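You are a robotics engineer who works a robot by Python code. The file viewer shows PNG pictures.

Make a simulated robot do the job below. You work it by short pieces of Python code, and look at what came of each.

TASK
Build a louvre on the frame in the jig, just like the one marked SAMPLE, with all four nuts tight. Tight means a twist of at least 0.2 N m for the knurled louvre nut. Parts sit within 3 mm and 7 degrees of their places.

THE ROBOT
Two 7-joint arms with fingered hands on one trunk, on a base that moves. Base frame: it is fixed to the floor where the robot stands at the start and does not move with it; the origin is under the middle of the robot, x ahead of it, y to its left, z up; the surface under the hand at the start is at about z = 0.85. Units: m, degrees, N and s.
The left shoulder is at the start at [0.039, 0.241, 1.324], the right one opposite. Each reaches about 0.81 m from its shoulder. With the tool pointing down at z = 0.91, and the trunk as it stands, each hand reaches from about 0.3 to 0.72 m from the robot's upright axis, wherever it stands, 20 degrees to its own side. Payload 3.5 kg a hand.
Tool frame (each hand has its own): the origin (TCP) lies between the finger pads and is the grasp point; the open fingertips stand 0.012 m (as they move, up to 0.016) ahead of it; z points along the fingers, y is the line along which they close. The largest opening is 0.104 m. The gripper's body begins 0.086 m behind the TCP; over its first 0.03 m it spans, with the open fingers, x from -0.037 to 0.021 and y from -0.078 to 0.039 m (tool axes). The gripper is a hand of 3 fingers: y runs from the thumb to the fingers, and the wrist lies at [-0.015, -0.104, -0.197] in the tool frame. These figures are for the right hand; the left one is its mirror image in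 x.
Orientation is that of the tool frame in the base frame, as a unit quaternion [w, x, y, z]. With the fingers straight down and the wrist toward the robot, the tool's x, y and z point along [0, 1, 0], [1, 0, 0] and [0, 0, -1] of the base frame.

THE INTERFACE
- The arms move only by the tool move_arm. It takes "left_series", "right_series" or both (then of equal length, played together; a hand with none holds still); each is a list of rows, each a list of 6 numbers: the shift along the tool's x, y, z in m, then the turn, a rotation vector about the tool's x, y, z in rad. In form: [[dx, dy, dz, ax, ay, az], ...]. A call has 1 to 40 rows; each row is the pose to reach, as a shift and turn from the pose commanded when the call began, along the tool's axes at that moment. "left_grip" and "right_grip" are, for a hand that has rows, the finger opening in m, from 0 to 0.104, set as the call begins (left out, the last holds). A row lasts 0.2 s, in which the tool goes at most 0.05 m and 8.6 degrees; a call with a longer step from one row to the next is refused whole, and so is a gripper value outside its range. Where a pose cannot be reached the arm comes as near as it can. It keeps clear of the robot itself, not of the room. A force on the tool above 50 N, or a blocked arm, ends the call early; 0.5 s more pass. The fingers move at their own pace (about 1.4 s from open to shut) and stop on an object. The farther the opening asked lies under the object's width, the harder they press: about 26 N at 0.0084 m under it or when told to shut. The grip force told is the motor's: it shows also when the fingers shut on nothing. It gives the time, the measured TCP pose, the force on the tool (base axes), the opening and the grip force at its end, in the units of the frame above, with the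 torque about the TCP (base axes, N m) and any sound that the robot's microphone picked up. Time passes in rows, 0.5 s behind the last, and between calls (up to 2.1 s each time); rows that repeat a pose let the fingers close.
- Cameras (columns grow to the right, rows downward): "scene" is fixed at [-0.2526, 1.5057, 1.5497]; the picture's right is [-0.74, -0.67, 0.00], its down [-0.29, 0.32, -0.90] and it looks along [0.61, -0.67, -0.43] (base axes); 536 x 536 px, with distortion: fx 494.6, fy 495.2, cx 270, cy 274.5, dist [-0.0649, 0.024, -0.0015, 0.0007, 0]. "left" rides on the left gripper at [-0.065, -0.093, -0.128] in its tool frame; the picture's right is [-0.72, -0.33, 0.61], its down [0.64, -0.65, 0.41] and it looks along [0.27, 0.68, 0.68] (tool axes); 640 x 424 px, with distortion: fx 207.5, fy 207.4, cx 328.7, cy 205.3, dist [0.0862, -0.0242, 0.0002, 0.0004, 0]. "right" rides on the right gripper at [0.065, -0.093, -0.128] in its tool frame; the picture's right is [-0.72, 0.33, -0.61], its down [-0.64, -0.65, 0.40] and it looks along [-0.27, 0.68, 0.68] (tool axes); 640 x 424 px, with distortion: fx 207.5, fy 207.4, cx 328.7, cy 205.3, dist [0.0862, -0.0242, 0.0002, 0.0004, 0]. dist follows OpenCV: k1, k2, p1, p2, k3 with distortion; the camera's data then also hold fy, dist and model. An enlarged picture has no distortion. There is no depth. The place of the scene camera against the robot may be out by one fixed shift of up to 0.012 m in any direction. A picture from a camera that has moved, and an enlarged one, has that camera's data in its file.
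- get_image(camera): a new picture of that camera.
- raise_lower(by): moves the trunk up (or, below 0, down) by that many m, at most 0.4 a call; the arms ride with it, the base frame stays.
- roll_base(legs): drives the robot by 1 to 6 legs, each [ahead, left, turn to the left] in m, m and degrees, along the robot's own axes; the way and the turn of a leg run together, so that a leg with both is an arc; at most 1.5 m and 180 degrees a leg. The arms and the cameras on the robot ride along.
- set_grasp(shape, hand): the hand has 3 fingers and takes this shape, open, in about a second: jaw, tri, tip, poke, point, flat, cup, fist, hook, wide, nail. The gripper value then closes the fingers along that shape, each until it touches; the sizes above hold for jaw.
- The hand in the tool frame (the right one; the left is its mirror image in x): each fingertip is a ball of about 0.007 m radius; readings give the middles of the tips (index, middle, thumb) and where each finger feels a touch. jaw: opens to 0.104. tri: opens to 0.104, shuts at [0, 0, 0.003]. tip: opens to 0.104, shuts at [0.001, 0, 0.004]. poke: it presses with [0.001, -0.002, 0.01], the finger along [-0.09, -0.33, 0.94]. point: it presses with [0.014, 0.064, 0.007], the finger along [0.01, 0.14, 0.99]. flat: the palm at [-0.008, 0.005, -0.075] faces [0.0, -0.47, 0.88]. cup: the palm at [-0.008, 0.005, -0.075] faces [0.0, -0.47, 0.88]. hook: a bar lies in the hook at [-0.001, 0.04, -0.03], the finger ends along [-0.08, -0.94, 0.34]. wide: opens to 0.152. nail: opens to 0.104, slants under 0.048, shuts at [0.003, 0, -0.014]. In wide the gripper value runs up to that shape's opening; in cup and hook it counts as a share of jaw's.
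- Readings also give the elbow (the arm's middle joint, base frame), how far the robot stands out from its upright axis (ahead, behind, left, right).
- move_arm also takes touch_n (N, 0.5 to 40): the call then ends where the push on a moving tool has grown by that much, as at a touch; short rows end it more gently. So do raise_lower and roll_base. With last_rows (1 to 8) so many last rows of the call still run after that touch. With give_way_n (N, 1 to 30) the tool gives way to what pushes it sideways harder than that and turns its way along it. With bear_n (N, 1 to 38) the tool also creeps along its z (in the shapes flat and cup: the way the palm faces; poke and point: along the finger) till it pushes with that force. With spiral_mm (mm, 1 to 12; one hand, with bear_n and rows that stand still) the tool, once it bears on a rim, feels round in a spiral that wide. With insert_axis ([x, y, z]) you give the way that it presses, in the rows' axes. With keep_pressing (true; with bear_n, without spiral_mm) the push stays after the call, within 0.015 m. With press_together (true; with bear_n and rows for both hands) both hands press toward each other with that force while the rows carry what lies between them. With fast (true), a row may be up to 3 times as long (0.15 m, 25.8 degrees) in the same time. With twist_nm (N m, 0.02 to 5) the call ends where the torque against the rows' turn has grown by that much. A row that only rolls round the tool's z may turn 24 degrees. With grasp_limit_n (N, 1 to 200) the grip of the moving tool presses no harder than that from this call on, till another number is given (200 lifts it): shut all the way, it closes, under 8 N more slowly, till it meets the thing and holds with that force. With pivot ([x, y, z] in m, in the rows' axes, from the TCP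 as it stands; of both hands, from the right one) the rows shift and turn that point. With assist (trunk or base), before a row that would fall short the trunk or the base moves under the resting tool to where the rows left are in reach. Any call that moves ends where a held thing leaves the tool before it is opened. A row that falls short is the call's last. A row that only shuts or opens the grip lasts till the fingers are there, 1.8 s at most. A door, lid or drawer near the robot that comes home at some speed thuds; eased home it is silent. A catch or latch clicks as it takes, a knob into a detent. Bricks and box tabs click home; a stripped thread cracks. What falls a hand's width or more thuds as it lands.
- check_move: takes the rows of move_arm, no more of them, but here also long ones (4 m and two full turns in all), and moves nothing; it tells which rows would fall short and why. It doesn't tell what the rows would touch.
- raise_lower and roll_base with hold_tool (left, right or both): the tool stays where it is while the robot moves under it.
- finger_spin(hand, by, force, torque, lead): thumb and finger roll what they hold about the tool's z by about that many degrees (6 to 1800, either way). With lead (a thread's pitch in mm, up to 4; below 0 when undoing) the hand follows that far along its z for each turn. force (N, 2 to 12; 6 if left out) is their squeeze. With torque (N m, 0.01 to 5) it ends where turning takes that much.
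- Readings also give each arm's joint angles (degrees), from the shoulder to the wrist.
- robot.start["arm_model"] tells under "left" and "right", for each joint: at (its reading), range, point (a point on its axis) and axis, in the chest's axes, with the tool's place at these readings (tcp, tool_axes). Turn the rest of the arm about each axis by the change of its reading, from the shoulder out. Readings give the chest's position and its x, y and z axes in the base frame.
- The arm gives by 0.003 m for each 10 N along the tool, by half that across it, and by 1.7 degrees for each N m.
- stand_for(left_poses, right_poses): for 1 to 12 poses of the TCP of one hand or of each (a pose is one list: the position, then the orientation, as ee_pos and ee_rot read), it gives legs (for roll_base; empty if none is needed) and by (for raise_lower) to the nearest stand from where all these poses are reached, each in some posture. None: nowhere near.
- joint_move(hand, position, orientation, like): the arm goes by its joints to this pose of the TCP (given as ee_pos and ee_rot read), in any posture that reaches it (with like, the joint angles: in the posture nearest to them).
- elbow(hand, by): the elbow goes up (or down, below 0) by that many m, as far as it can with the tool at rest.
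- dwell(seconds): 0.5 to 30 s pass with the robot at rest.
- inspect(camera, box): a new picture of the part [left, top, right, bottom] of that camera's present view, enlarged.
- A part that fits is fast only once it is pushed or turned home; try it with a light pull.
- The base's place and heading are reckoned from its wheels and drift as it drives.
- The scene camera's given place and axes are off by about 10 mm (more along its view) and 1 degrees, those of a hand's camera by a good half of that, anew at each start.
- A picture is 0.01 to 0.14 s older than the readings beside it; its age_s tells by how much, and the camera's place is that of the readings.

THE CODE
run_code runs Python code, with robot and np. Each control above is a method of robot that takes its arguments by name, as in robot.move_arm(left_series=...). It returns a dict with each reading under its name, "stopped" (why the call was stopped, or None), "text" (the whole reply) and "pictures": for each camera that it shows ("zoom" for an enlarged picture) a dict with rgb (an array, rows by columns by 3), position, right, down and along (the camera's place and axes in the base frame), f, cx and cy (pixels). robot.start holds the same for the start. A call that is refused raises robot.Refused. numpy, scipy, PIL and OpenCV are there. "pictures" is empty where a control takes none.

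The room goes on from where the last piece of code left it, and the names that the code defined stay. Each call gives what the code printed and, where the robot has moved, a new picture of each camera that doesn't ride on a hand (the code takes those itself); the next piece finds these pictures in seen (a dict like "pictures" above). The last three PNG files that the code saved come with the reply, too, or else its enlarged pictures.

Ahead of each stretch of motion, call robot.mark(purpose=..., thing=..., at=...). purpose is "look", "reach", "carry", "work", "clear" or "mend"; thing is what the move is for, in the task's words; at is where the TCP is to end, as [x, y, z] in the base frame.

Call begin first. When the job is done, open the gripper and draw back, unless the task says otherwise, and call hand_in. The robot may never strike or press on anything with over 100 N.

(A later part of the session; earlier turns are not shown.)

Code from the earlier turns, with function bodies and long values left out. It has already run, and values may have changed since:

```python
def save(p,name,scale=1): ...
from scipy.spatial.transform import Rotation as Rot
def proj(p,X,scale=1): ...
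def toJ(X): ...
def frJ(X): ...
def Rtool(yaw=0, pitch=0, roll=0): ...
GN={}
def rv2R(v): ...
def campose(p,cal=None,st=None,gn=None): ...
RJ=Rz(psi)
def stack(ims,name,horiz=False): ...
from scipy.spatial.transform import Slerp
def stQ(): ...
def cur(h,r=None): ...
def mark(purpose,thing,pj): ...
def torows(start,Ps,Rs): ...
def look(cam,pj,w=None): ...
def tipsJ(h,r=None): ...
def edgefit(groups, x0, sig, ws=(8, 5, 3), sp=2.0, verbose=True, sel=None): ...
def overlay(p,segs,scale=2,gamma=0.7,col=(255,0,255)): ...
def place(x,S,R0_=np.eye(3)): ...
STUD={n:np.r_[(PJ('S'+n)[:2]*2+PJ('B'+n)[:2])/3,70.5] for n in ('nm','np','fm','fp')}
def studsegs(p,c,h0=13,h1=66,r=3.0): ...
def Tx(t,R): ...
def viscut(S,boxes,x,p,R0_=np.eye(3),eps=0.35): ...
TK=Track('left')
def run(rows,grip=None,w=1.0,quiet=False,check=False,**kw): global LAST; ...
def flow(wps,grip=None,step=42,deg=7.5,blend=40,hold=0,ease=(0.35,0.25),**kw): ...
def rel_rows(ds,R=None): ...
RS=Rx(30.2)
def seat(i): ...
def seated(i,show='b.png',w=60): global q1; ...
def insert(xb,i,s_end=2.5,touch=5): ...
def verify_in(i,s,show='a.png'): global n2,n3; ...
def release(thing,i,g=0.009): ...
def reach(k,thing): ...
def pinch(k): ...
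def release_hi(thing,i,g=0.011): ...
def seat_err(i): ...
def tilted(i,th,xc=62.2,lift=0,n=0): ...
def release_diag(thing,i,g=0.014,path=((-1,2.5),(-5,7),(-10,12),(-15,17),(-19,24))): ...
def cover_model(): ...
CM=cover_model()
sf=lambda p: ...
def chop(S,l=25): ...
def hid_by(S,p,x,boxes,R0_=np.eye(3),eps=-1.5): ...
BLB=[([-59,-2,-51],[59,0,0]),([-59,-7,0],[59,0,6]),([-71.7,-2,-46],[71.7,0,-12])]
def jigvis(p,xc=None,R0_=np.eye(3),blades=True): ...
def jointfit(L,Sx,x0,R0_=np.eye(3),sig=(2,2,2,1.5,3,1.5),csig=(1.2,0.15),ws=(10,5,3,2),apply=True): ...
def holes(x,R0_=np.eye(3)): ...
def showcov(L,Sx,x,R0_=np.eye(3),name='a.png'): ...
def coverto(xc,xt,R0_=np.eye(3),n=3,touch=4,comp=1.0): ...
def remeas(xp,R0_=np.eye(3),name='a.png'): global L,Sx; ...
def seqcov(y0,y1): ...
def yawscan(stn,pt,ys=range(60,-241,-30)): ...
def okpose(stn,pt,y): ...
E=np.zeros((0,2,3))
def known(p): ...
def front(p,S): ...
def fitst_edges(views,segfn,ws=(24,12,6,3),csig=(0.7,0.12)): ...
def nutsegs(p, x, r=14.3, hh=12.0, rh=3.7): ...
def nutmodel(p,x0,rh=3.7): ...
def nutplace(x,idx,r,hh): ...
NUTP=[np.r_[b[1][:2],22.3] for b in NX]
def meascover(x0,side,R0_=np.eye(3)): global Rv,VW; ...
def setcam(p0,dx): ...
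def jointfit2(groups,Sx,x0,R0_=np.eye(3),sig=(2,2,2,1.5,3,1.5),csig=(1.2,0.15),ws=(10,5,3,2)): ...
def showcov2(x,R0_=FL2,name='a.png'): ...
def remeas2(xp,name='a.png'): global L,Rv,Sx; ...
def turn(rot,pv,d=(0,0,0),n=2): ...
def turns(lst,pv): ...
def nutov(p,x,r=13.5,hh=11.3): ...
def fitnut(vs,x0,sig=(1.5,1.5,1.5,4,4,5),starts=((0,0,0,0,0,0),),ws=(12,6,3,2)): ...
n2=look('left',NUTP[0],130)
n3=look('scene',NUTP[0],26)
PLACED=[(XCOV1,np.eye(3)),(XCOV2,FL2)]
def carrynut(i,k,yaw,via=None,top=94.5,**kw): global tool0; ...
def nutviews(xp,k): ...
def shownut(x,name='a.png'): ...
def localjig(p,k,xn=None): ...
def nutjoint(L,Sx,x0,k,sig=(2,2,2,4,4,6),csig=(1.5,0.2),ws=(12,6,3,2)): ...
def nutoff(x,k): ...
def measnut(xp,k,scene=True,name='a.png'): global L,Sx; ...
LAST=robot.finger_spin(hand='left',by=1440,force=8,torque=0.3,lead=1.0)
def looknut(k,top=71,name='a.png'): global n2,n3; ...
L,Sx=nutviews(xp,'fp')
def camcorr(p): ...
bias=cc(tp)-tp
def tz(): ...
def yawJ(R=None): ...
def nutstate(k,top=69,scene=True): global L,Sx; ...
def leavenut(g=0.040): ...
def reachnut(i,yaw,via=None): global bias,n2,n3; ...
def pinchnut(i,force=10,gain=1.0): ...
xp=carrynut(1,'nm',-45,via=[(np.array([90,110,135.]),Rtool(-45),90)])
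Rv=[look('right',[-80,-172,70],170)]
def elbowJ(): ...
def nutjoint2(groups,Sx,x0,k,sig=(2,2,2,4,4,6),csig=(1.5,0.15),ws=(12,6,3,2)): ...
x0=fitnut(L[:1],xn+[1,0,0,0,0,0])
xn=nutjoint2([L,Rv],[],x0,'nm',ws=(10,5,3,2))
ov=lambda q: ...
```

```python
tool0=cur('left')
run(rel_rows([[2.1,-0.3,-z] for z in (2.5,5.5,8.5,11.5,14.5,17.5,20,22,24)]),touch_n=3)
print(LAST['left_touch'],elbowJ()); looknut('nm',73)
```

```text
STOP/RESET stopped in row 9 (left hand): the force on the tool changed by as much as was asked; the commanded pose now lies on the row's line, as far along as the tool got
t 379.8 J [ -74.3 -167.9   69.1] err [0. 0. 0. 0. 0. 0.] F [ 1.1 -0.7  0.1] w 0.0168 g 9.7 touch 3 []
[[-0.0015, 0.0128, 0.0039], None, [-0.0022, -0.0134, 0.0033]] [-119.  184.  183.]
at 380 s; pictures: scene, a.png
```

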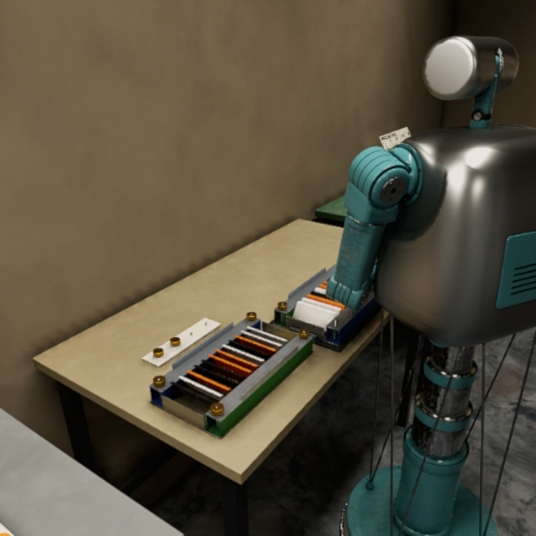

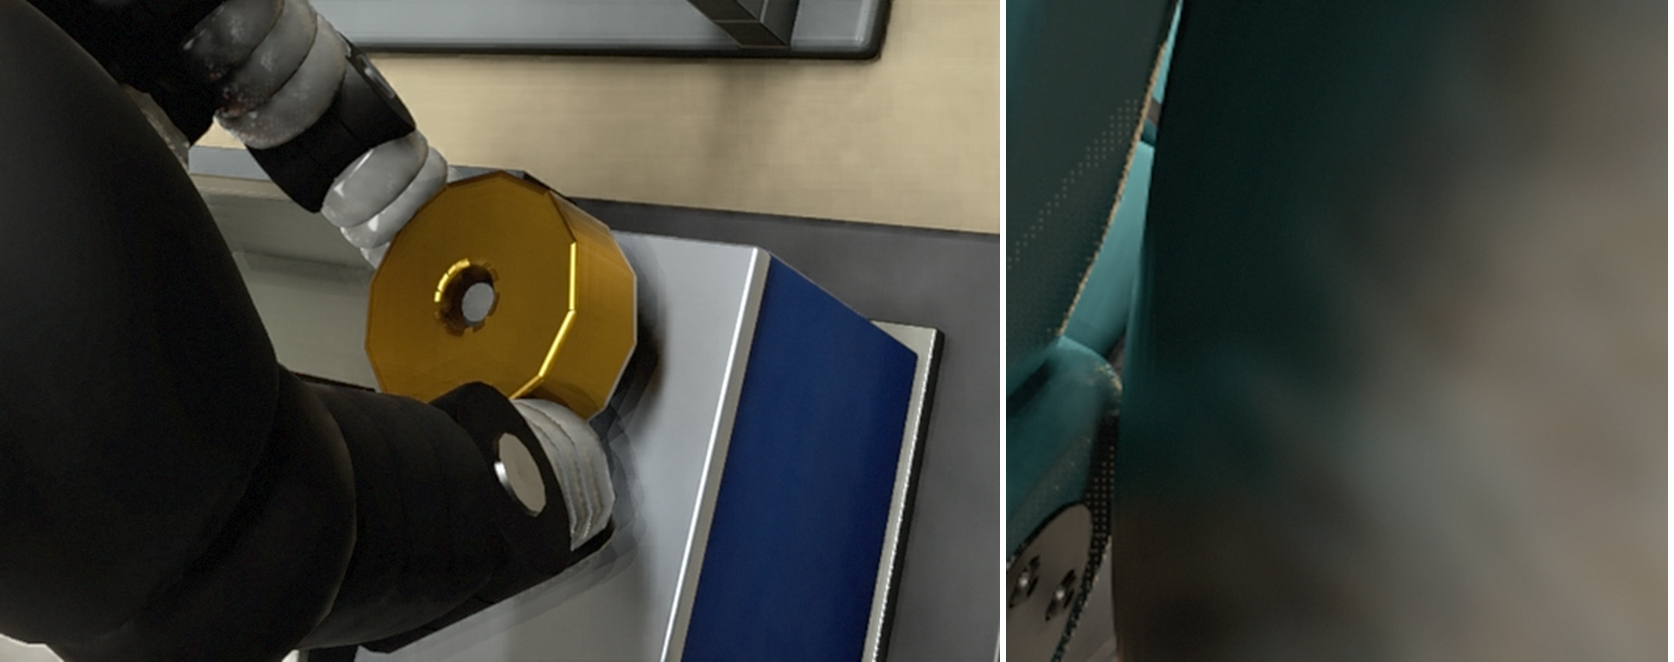

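```python
def spin(by,force=7,**kw):
    global LAST
    p0=cur('left')[0]; t0=LAST['t']; LAST=robot.finger_spin(hand='left',by=by,force=force,**kw); TK.reset()
    print('dt',round(LAST['t']-t0,1),'stopped',LAST['stopped'],'rolled',LAST.get('fingers rolled'),'strokes',LAST.get('strokes'),'moved',np.round(cur('left')[0]-p0,1),'yaw',round(yawJ(),1),'w',LAST['left_width'],LAST['left_fingertips'],LAST.get('left_touch'),[l for l in LAST['text'].split('\n') if not l.startswith(('t:','left_','right_','trunk','robot x','stands','chest'))])
mark('work','nut',cur('left')[0])
spin(480)
def nutzoom(k,top=71,name='a.png',old=None):
    q=look('left',np.r_[STUD[k][:2],top-3],107); im=overlay(q,E).crop((280,60,1000,780))
    if name: (stack([old,im],name,True) if old is not None else im.save(name))
    return im
im1=nutzoom('nm')
```

```text
dt 24.4 stopped None rolled 454.0 strokes 12 moved [-1.1  0.2  1.1] yaw -45.1 w 0.0232 [[-0.0068, 0.0184, 0.0055], [0.0078, -0.0034, -0.0511], [0.0085, -0.0195, 0.0033]] [[-0.0065, 0.0124, 0.005], None, None] ['fingers rolled: 454.0', 'strokes: 12']
at 404 s; pictures: scene, a.png
```

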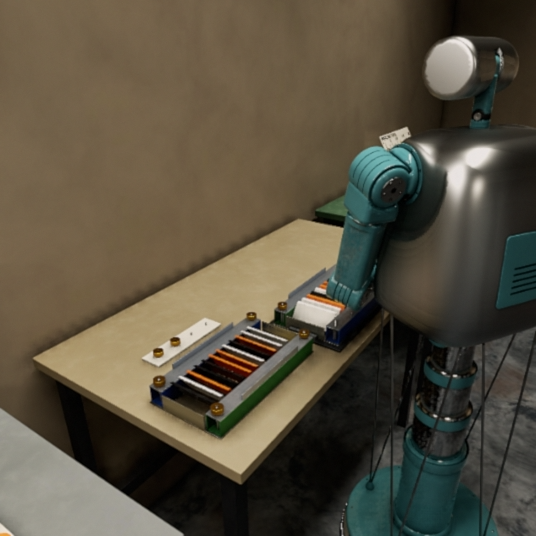

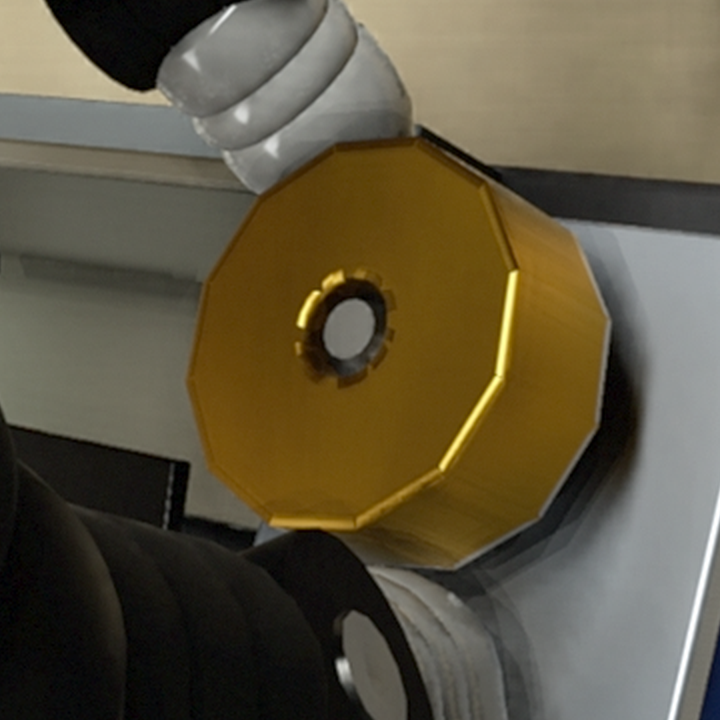

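```python
spin(480); im2=nutzoom('nm',old=im1)
```

```text
dt 26.6 stopped None rolled 444.0 strokes 12 moved [-0.2 -0.2 -0.2] yaw -45.1 w 0.0174 [[-0.0089, 0.0188, 0.0047], [0.0078, -0.0034, -0.0511], [0.0104, -0.0181, 0.0048]] None ['fingers rolled: 444.0', 'strokes: 12']
at 431 s; pictures: scene, a.png
```

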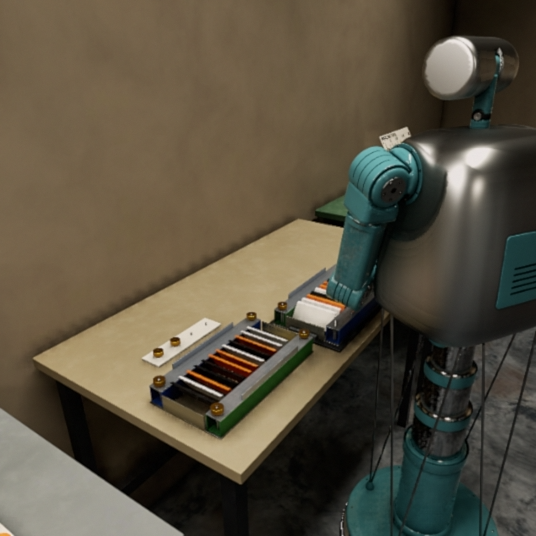

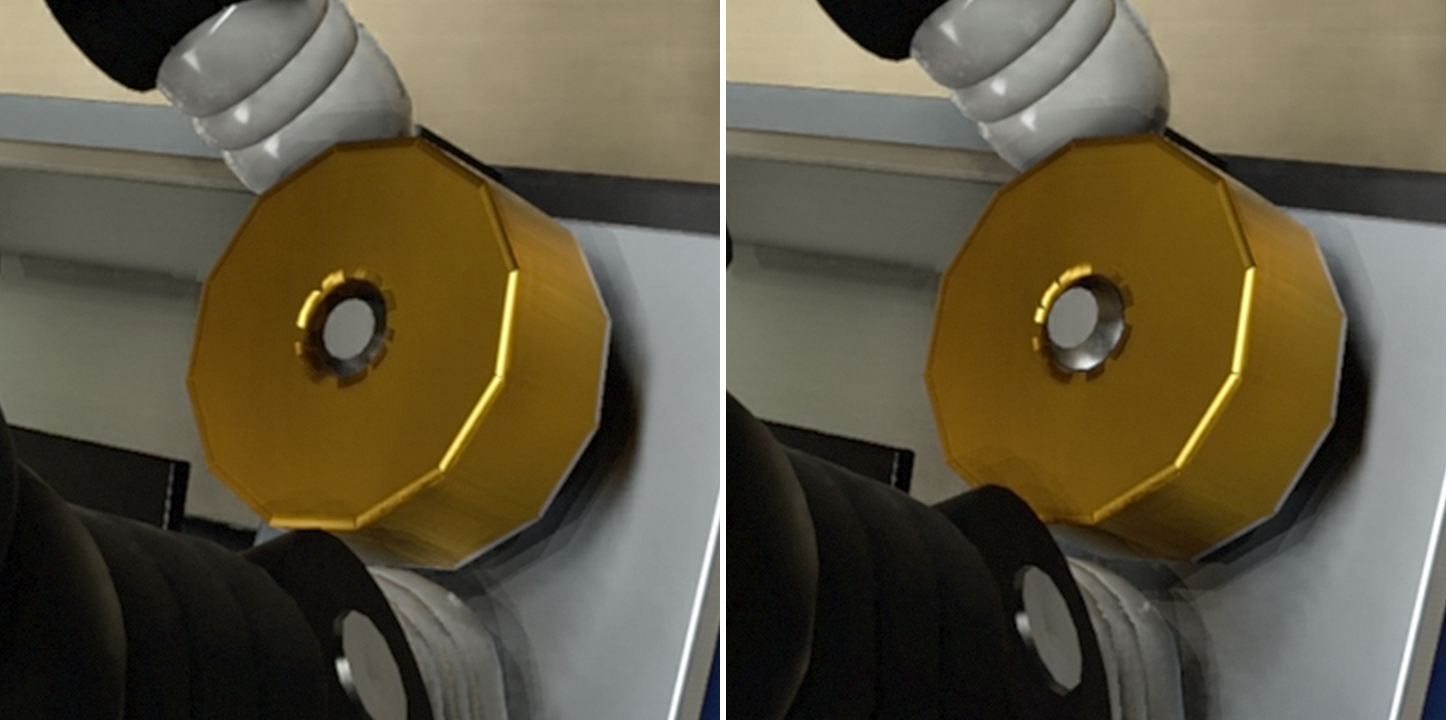

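```python
def protrusion(k,top=69):
    q=look('left',np.r_[STUD[k][:2],top],107); x0=np.r_[STUD[k][:2],top,0,0,0]
    im=np.asarray(q['rgb']).astype(float); import cv2
    gold=((im[...,0]-im[...,2])>0.45*im[...,0]+5).astype(np.uint8); n,lab,st_,ce=cv2.connectedComponentsWithStats(gold)
    c0=proj(q,frJ((x0[:3]+[0,0,-5])/1000))[0]; j=1+np.argmin(np.linalg.norm(ce[1:]-c0,axis=1)+1e4*(st_[1:,4]<4000))
    x=fitnut([q],x0,starts=[(du,dv,0,0,0,a) for a in (0,10,20) for du,dv in ((0,0),(2,-2),(2,0),(0,-2),(-2,0))],ws=(16,8,4,2),sig=(2,2,0.5,0.3,0.3,6))
    c=proj(q,frJ(x[:3]/1000))[0]; Y,X=np.mgrid[:im.shape[0],:im.shape[1]]; near=np.hypot(X-c[0],Y-c[1])<28
    g=cv2.GaussianBlur(im,(0,0),0.8); sat=(g.max(2)-g.min(2))/g.max(2); gx=np.hypot(cv2.Sobel(g.mean(2),cv2.CV_64F,1,0),cv2.Sobel(g.mean(2),cv2.CV_64F,0,1))/8
    m=(near&(sat<0.2)&(gx<2.0)&(g.mean(2)>50)).astype(np.uint8); n,lab,st_,ce=cv2.connectedComponentsWithStats(m); j=1+np.argmax(st_[1:,4])
    d=proj(q,frJ((x[:3]+[0,0,1])/1000))[0]-c; pr=(ce[j]-c)@d/(d@d); print(' protrusion',round(pr,2),'area',st_[j,4],'nut yaw',round(x[5]%30,1)); return pr,x,q
pr,x,q=protrusion('nm')
spin(300,force=10,torque=0.1); im3=nutzoom('nm',old=im2); pr,x,q=protrusion('nm')
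```

```text
nut [198] [ -78.77 -170.46   68.77    0.22    0.37   21.71]
 protrusion 1.0 area 373 nut yaw 21.7
dt 19.1 stopped None rolled 299.0 strokes 8 moved [-0.1  0.3  0.1] yaw -45.0 w 0.0316 [[-0.0034, 0.021, 0.0045], [0.008, -0.0033, -0.0519], [0.0025, -0.0236, 0.0022]] None ['fingers rolled: 299.0', 'strokes: 8']
nut [211] [ -77.83 -168.28   69.29   -0.03    0.24   13.  ]
 protrusion 1.97 area 366 nut yaw 13.0
at 450 s; pictures: scene, a.png
```

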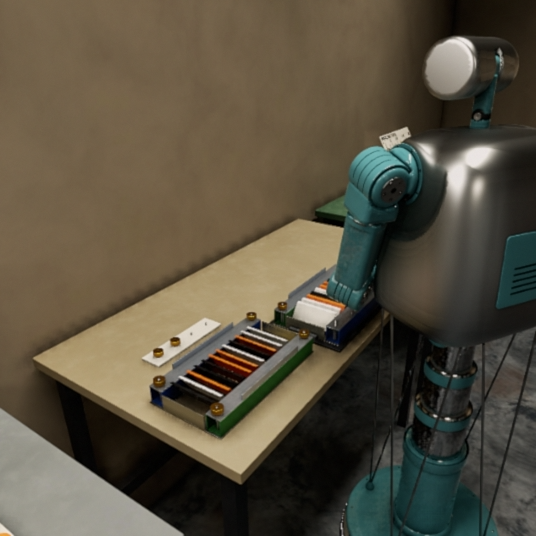

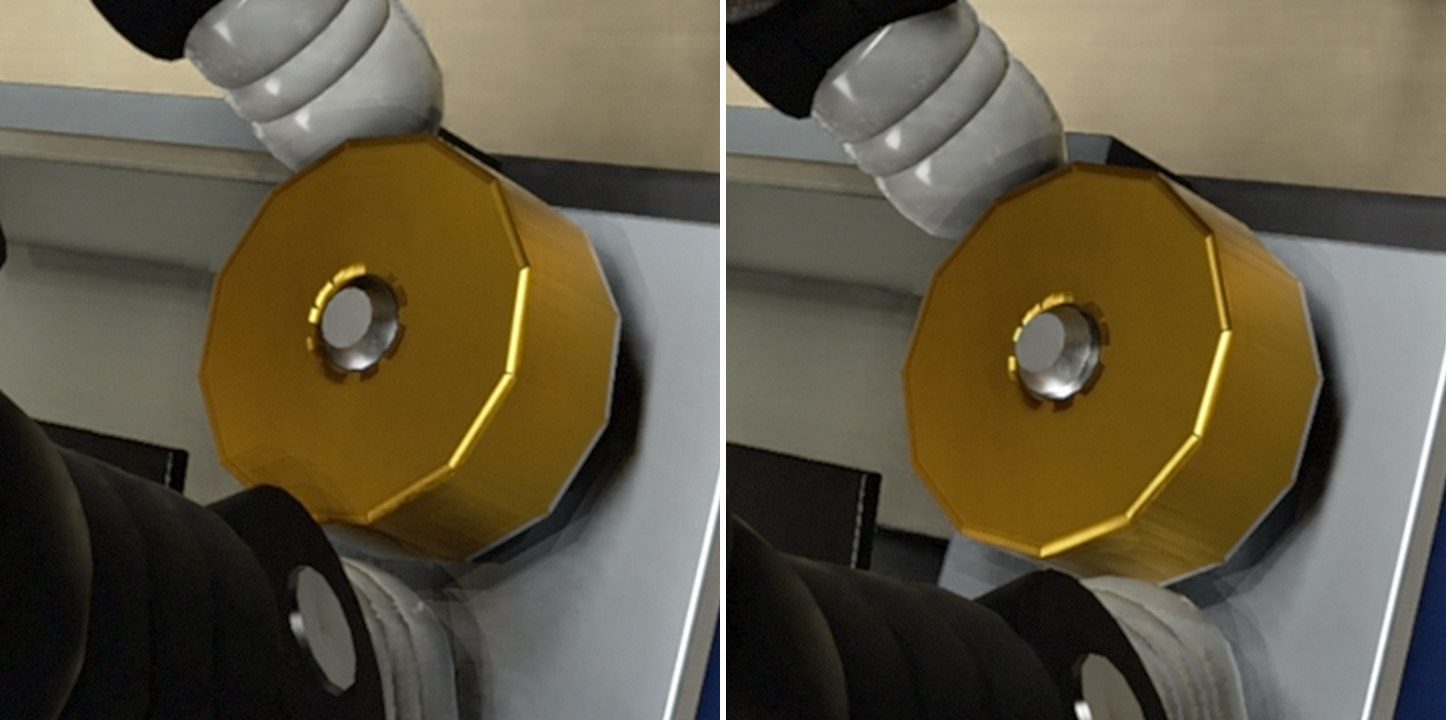

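```python
def setup_twist(xn,yaw,dz):
    p,R=TK.now(); T=tipsJ('left'); c=np.r_[xn[:2],p[2]+dz]; R1=Rtool(yaw); c=c+(RJ.T@R1)@[0.5,0.7,0]
    print('shift',np.round(c-p,1)); n=max(2,int(np.ceil(abs(yawJ(R)-yaw)/8))); sl=Slerp([0,1],Rot.from_matrix([R,R1]))
    run(torows((p,R),[p+(c-p)*k for k in np.arange(1,n+1)/n],[sl(k).as_matrix() for k in np.arange(1,n+1)/n]),0.036,check=True)
def twist(pv,span,nm=0.3,grip=True):
    if grip: run(rel_rows([[0,0,0]]*4),0.0,grasp_limit_n=24); print(tz(),LAST['left_fingertips'],LAST['left_touch'])
    y0=yawJ(); run(turns([([0,0,-a],[0,0,0]) for a in np.arange(6,span+0.1,6)],pv),twist_nm=nm,check=True)
    print('turned',round(y0-yawJ(),1),tz(),LAST['left_fingertips'],LAST['left_touch'],[l for l in LAST['text'].split('\n') if not l.startswith(('t:','left','right_','trunk','robot x','stands','chest'))])
print(cur('left')[0],LAST['left_joint angles'])
xm=np.array([-77.0,-168.6,69])
p,R=TK.now(); pv=np.r_[xm[:2],68]
test=torows((p,R),[pv]*5,[Rtool(y) for y in (-32,-52,-72,-92,-112)]); print(robot.check_move(left_series=test)['text'][:300]); print(tipsJ('left'))
```

```text
[ -75.7477 -167.5075   70.0845] [19.3, 1.3, -58.1, 106.9, -11.7, -88.5, 44.8]
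every row is in reach
left fingertips at the last pose, as now bent (base frame): [[0.425, 0.264, 0.916], [0.442, 0.285, 0.971], [0.44, 0.306, 0.918]]
[[ -63.3254 -184.7453   65.4632]
 [ -72.3232 -159.817   122.0232]
 [ -90.6559 -149.0272   68.0172]]
at 450 s; pictures: scene
```

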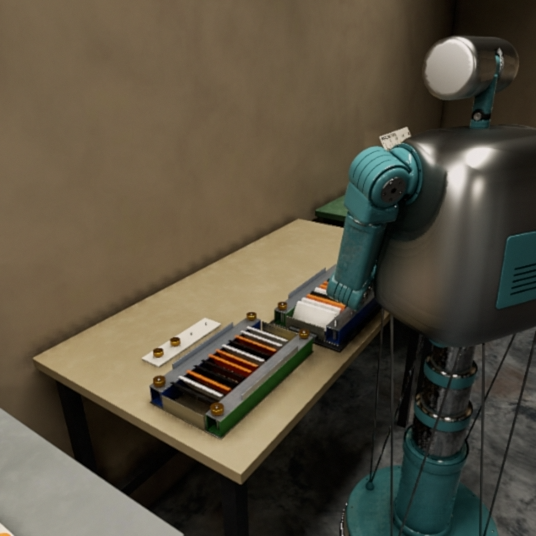

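```python
xm=np.array([-76.8,-168.3,69]); setup_twist(xm,-32,-1.8)
twist(np.r_[xm[:2],68],78); im4=nutzoom('nm',old=im3); pr,x,q=protrusion('nm')
```

```text
shift [-0.2 -0.7 -1.8]
t 450.8 J [ -76.  -168.7   69.1] err [-0.  -0.1  0.2 -0.  -0.   0.1] F [-0.1 -0.2  0.2] w 0.032 g 0.0 touch 0 []
t 452.7 J [ -76.3 -168.4   68.8] err [-0.2  0.1 -0.1 -0.  -0.   0. ] F [-0.7  0.7  0.6] w 0.0155 g 24.2 touch 3 []
(array([-0.7,  0.7,  0.6]), array([-0.002, -0.01 , -0.05 ])) [[0.0008, 0.0153, 0.0038], [0.0079, -0.0035, -0.0576], [0.0001, -0.0188, 0.0035]] [[-0.0005, 0.0115, 0.0046], None, [-0.0001, -0.0138, 0.0032]]
t 455.7 J [ -76.1 -171.2   69.2] err [ 0.6 -1.6  0.2 -0.3 -0.1 -0. ] F [ 0.6 -3.8  0.2] w 0.0151 g 23.9 touch 3 []
turned 78.1 (array([ 0.6, -3.8,  0.2]), array([-0.035, -0.025,  0.17 ])) [[-0.0001, 0.0156, 0.0039], [0.0083, -0.0033, -0.0576], [-0.0008, -0.0171, 0.0032]] [[-0.0006, 0.013, 0.0036], None, [-0.0011, -0.012, 0.0028]] []
nut [148] [ -78.2  -170.89   68.05    0.28   -0.03    5.27]
 protrusion 2.04 area 405 nut yaw 5.3
at 456 s; pictures: scene, a.png
```

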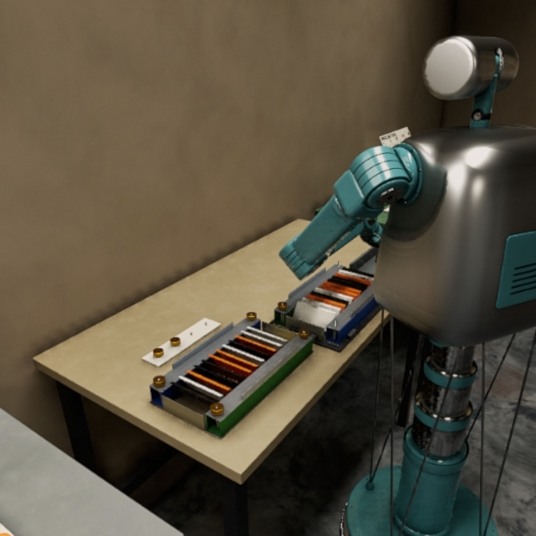

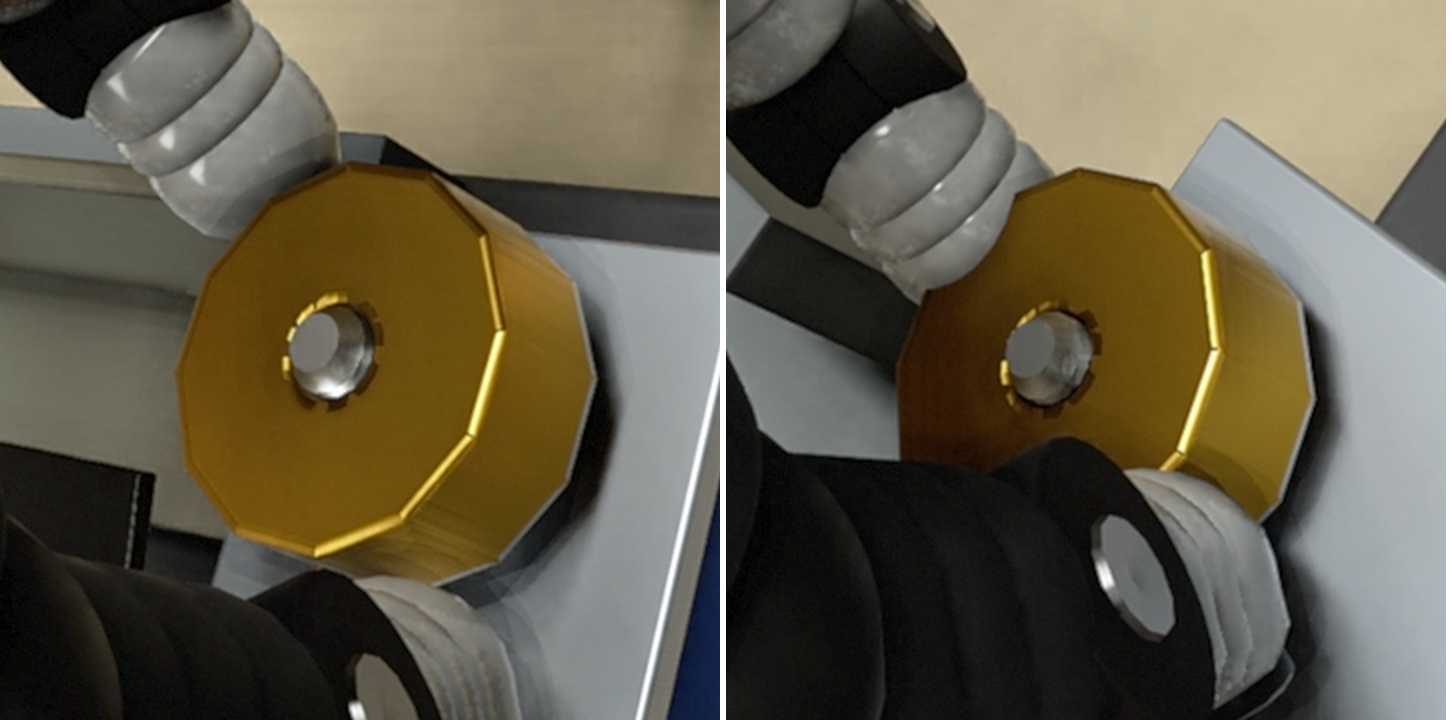

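```python
q=look('left',[-72,-155,62],190); save(q,'a.png',2); print(tipsJ('left'), LAST['left_joint angles'])
print(robot.check_move(left_series=turns([([0,0,-a],[0,1.0,0]) for a in (5,10,15,20,25)],[-76.8,-169.3,68]))['text'])
```

```text
[[ -81.459  -185.8792   65.4059]
 [ -67.1432 -170.439   126.7792]
 [ -71.0328 -154.8733   65.8492]] [40.6, 17.0, -65.5, 99.7, 48.6, -62.9, -12.2]
every row is in reach
left fingertips at the last pose, as now bent (base frame): [[0.423, 0.272, 0.916], [0.441, 0.283, 0.978], [0.442, 0.3, 0.917]]
at 456 s; pictures: scene, a.png
```

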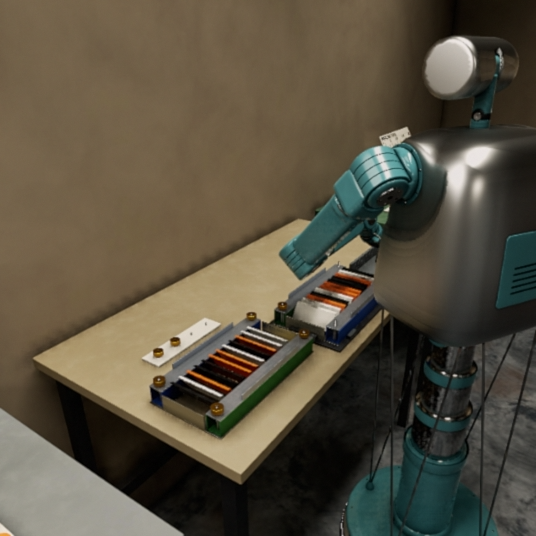

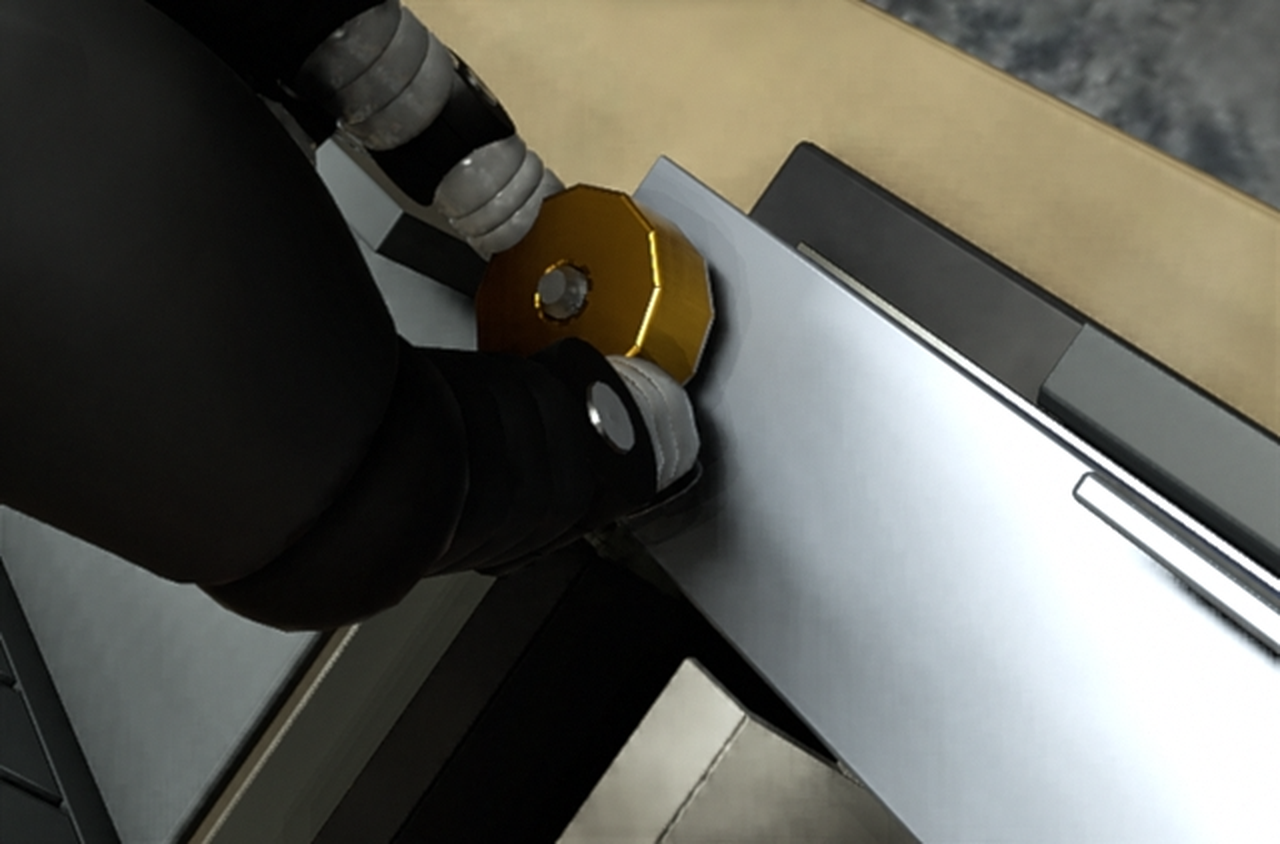

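```python
p,R=TK.now(); c=np.array([-76.6,-169.8,p[2]-0.3]); sl=Slerp([0,1],Rot.from_matrix([R,Rtool(-68)]))
ks=[0,0.12,0.31,0.5,0.69,0.87,1]
run(torows((p,R),[p+(c-p)*k for k in ks],[sl(k).as_matrix() for k in ks]),0.035,check=True); print(tz(),LAST.get('left_touch'))
pr,x,q=protrusion('nm')
twist(np.r_[c[:2],68],42,0.3); im5=nutzoom('nm',old=im4); pr,x,q=protrusion('nm')
```

```text
t 458.3 J [ -76.3 -168.5   68.7] err [ 0.2  1.   0.  -0.1  0.2  0.2] F [-0.7  0.  -0.4] w 0.0359 g 0.0 touch 0 []
(array([-0.7,  0. , -0.4]), array([0.005, 0.03 , 0.01 ])) None
nut [216] [ -77.42 -169.73   69.2    -0.09    0.28    4.26]
 protrusion -1.02 area 2 nut yaw 4.3
t 460.4 J [ -76.7 -168.8   68.3] err [-0.1  0.6 -0.3  0.1 -0.  -0.1] F [-1.5 -0.6  0.5] w 0.0198 g 24.0 touch 3 []
(array([-1.5, -0.6,  0.5]), array([-0.017, -0.038, -0.05 ])) [[0.0, 0.0168, 0.0029], [0.0087, -0.0025, -0.0565], [0.0016, -0.017, 0.0027]] [[-0.0002, 0.0132, 0.0026], None, [0.0011, -0.0122, 0.0035]]
t 462.2 J [ -71.1 -170.4   68.3] err [ 4.4 -0.8 -0.3 -0.1 -0.5  0.2] F [ 9.6 -2.5 -0.5] w 0.0196 g 23.8 touch 3 []
turned 41.7 (array([ 9.6, -2.5, -0.5]), array([-0.026, -0.036,  0.21 ])) [[-0.0003, 0.016, 0.0035], [0.0091, -0.0032, -0.0585], [-0.0017, -0.0146, 0.0021]] [[-0.002, 0.0131, 0.0026], None, [-0.0026, -0.01, 0.0008]] []
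nut [156] [ -77.07 -171.14   67.9     0.36    0.16   -8.33]
 protrusion 2.19 area 368 nut yaw 21.7
at 462 s; pictures: scene, a.png
```

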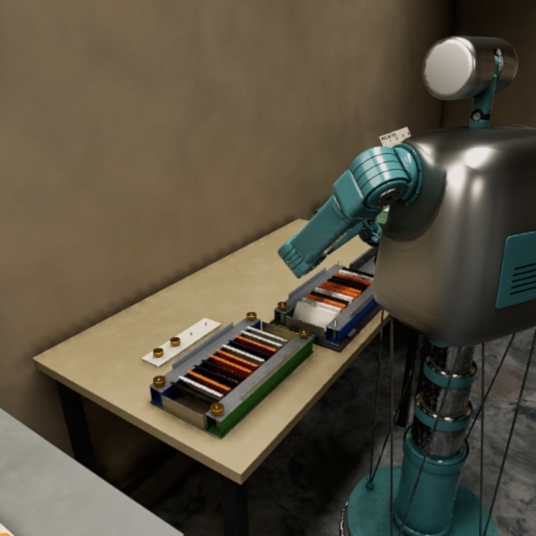

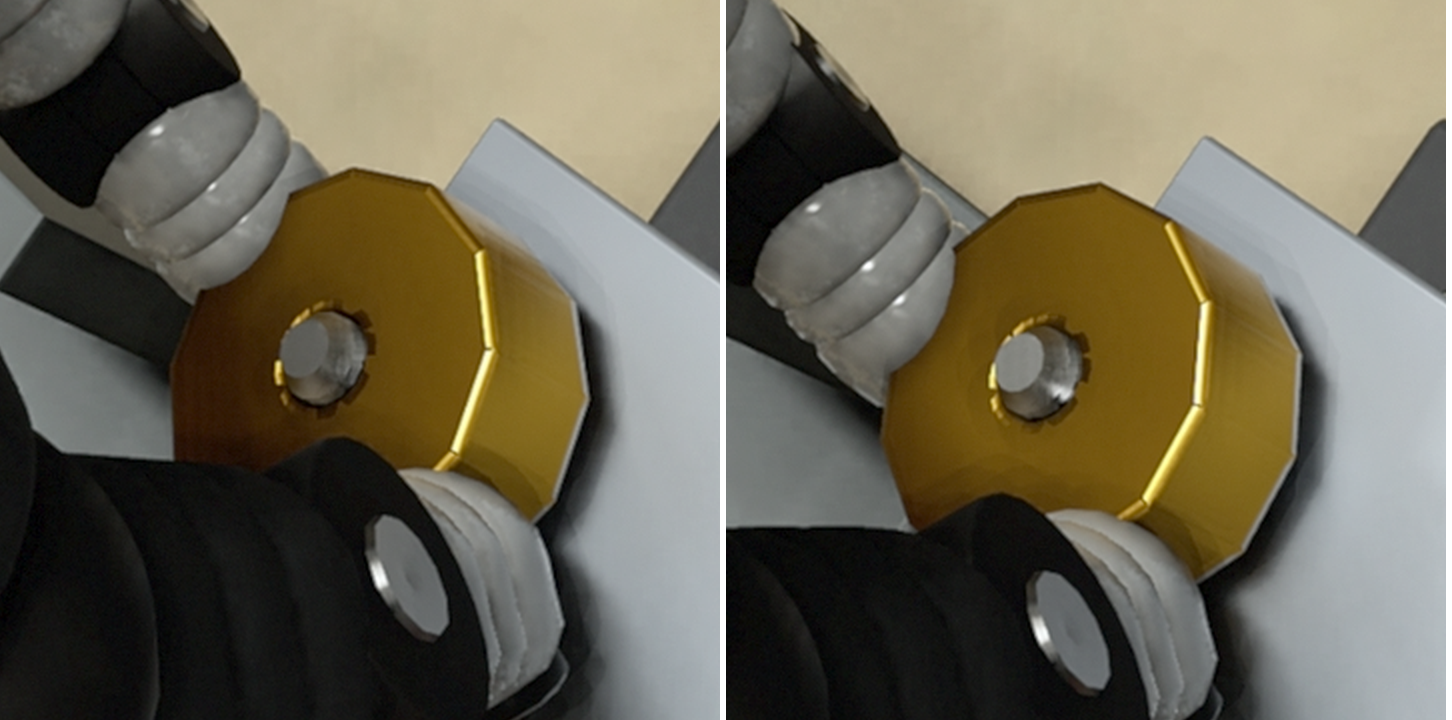

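```python
TK.reset(); p,R=TK.now(); c=np.array([-76.8,-169.3,p[2]]); sl=Slerp([0,1],Rot.from_matrix([R,Rtool(-57)]))
mark('mend','nut',c+[0,0,-3])
ks=[0,0.1,0.25,0.4,0.55,0.7,0.85,1]
run(torows((p,R),[p+(c-p)*min(1,0.5+2*k) for k in ks],[sl(k).as_matrix() for k in ks]),0.035,check=True)
run(rel_rows([[0,0,-z] for z in (1.5,3,4.5,6)]),touch_n=2); print(tz(),LAST.get('left_touch'))
pr,x,q=protrusion('nm'); save(q,'a.png',2)
```

```text
t 464.2 J [ -82.8 -166.7   70.4] err [-1.6  0.7  0.5 -0.1  0.2 -0.1] F [-0.   0.3  0.2] w 0.036 g 0.2 touch 0 []
STOP/RESET stopped in row 4 (left hand): the force on the tool changed by as much as was asked; the commanded pose now lies on the row's line, as far along as the tool got
t 465.7 J [ -82.9 -169.2   66. ] err [0. 0. 0. 0. 0. 0.] F [-0.2 -1.2  0.1] w 0.036 g 0.1 touch 0 []
(array([-0.2, -1.2,  0.1]), array([ 0.048,  0.043, -0.03 ])) None
nut [221] [ -78.65 -169.75   68.63   -0.06    0.07   21.74]
 protrusion -1.65 area 8 nut yaw 21.7
at 466 s; pictures: scene, a.png
```

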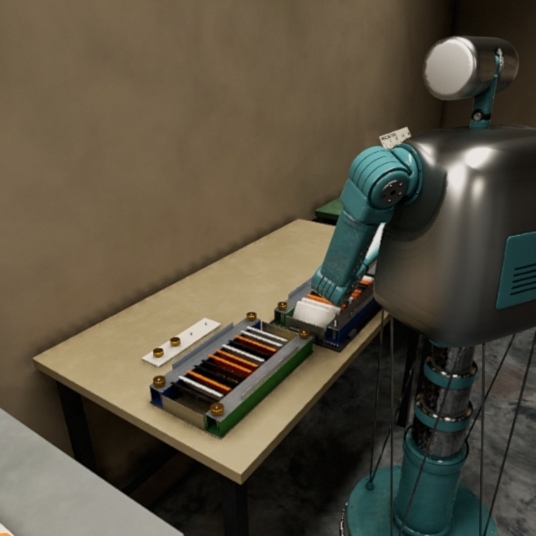

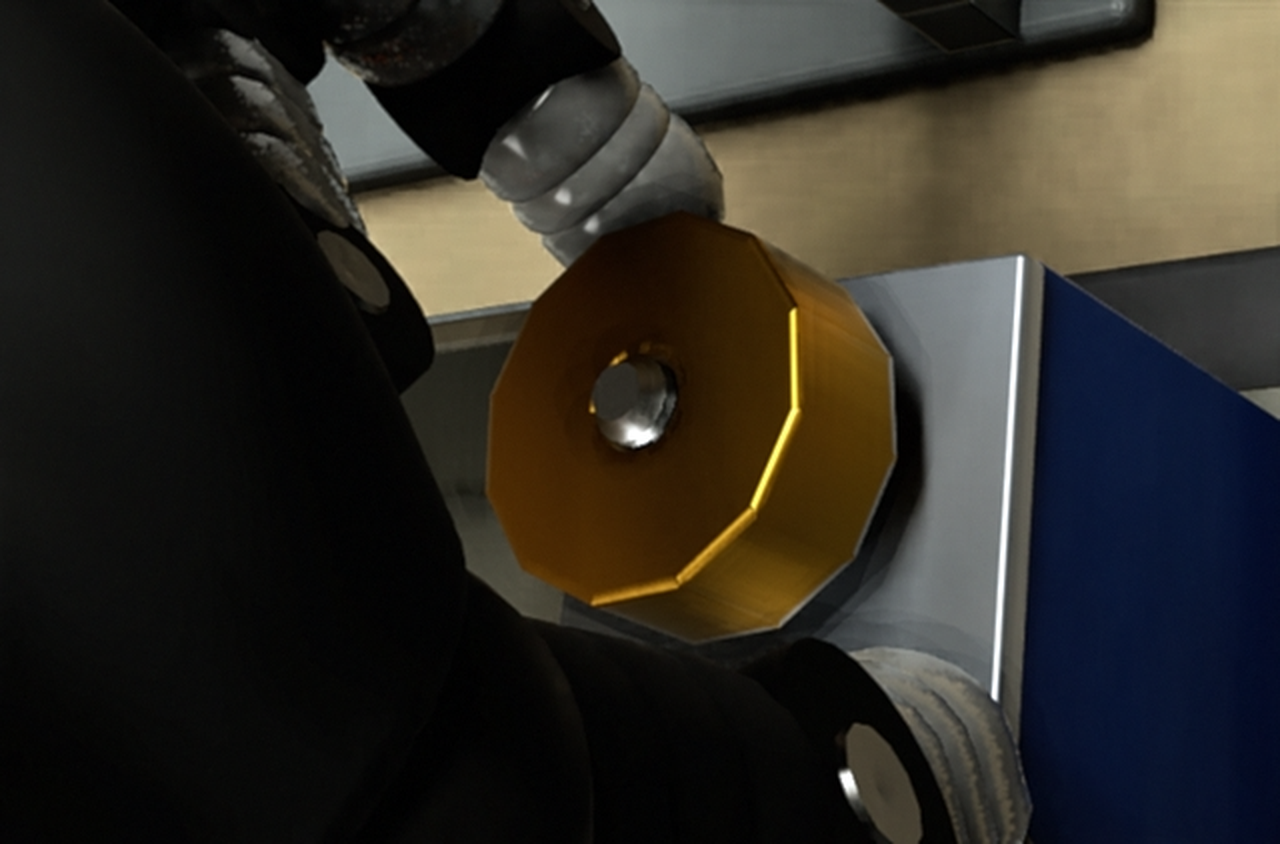

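```python
run(rel_rows([[3,0,0.8],[5.8,-0.2,0.6]])); 
T=tipsJ('left'); pr,x,q=protrusion('nm'); print((T[0]+T[2])/2,T.round(1).tolist()); save(q,'a.png',2)
```

```text
t 466.6 J [ -76.3 -168.4   65.7] err [ 0.2  0.3 -0.2  0.  -0.  -0. ] F [ 0.8  0.9 -0.4] w 0.036 g 0.1 touch 0 []
nut [221] [ -77.89 -170.49   68.75    0.1     0.36   22.34]
 protrusion 0.71 area 62 nut yaw 22.3
[ -75.8211 -168.0971   62.1827] [[-62.1, -189.2, 61.5], [-70.2, -159.8, 112.0], [-89.5, -147.0, 62.9]]
at 467 s; pictures: scene, a.png
```

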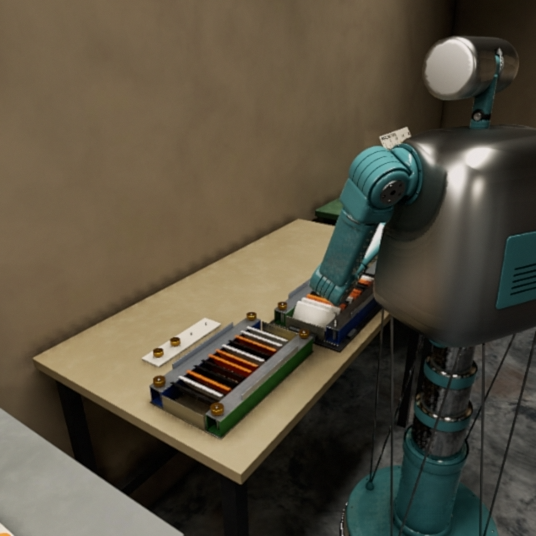

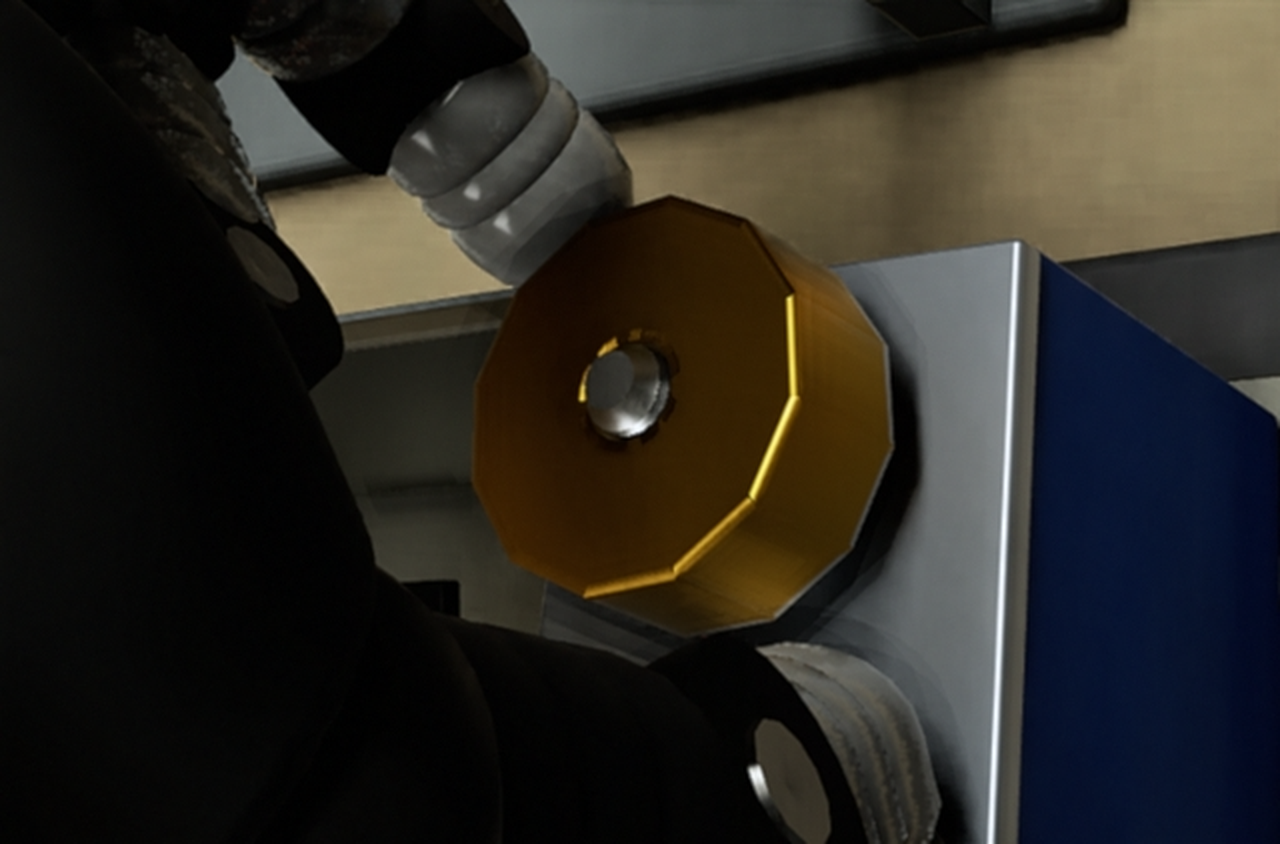

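```python
mark('work','nut',[-77.9,-170.2,66])
run(rel_rows([[-1.6,-1.9,0.4]]*2)); 
run(rel_rows([[0,0,0]]*4),0.0,grasp_limit_n=200); print(tz(),LAST['left_fingertips'],LAST['left_touch'])
twist(np.r_[TK.now()[0][:2],66],48,0.3,grip=False); im6=nutzoom('nm',old=im5); pr,x,q=protrusion('nm')
```

```text
t 467.0 J [ -77.9 -170.7   65.7] err [ 0.1 -0.1 -0.4 -0.  -0.  -0. ] F [ 0.4 -0.3  0.4] w 0.036 g 0.2 touch 0 []
t 468.7 J [ -78.3 -171.    65.4] err [-0.2 -0.3 -0.5 -0.1  0.1 -0.2] F [-1.2 -1.2 -0.8] w 0.0201 g 25.7 touch 3 []
(array([-1.2, -1.2, -0.8]), array([ 0. ,  0. , -0.1])) [[0.0001, 0.0165, 0.0041], [0.0075, -0.0036, -0.0544], [0.0009, -0.0186, 0.0025]] [[0.001, 0.013, 0.004], None, [0.0003, -0.0132, 0.0018]]
t 471.6 J [ -77.6 -172.    64.9] err [ 0.4 -0.9 -0.7 -0.2  0.2  0.4] F [ 0.2 -0.5  0.7] w 0.0188 g 26.6 touch 3 []
turned 47.4 (array([ 0.2, -0.5,  0.7]), array([-0.02 ,  0.003,  0.32 ])) [[0.0001, 0.0165, 0.0041], [0.0074, -0.0029, -0.0591], [-0.0057, -0.0168, 0.002]] [[-0.0005, 0.0139, 0.0036], None, [-0.0054, -0.0124, 0.0022]] []
nut [129] [ -77.32 -171.23   68.55    0.17    0.09    8.03]
 protrusion 1.66 area 224 nut yaw 8.0
at 472 s; pictures: scene, a.png
```

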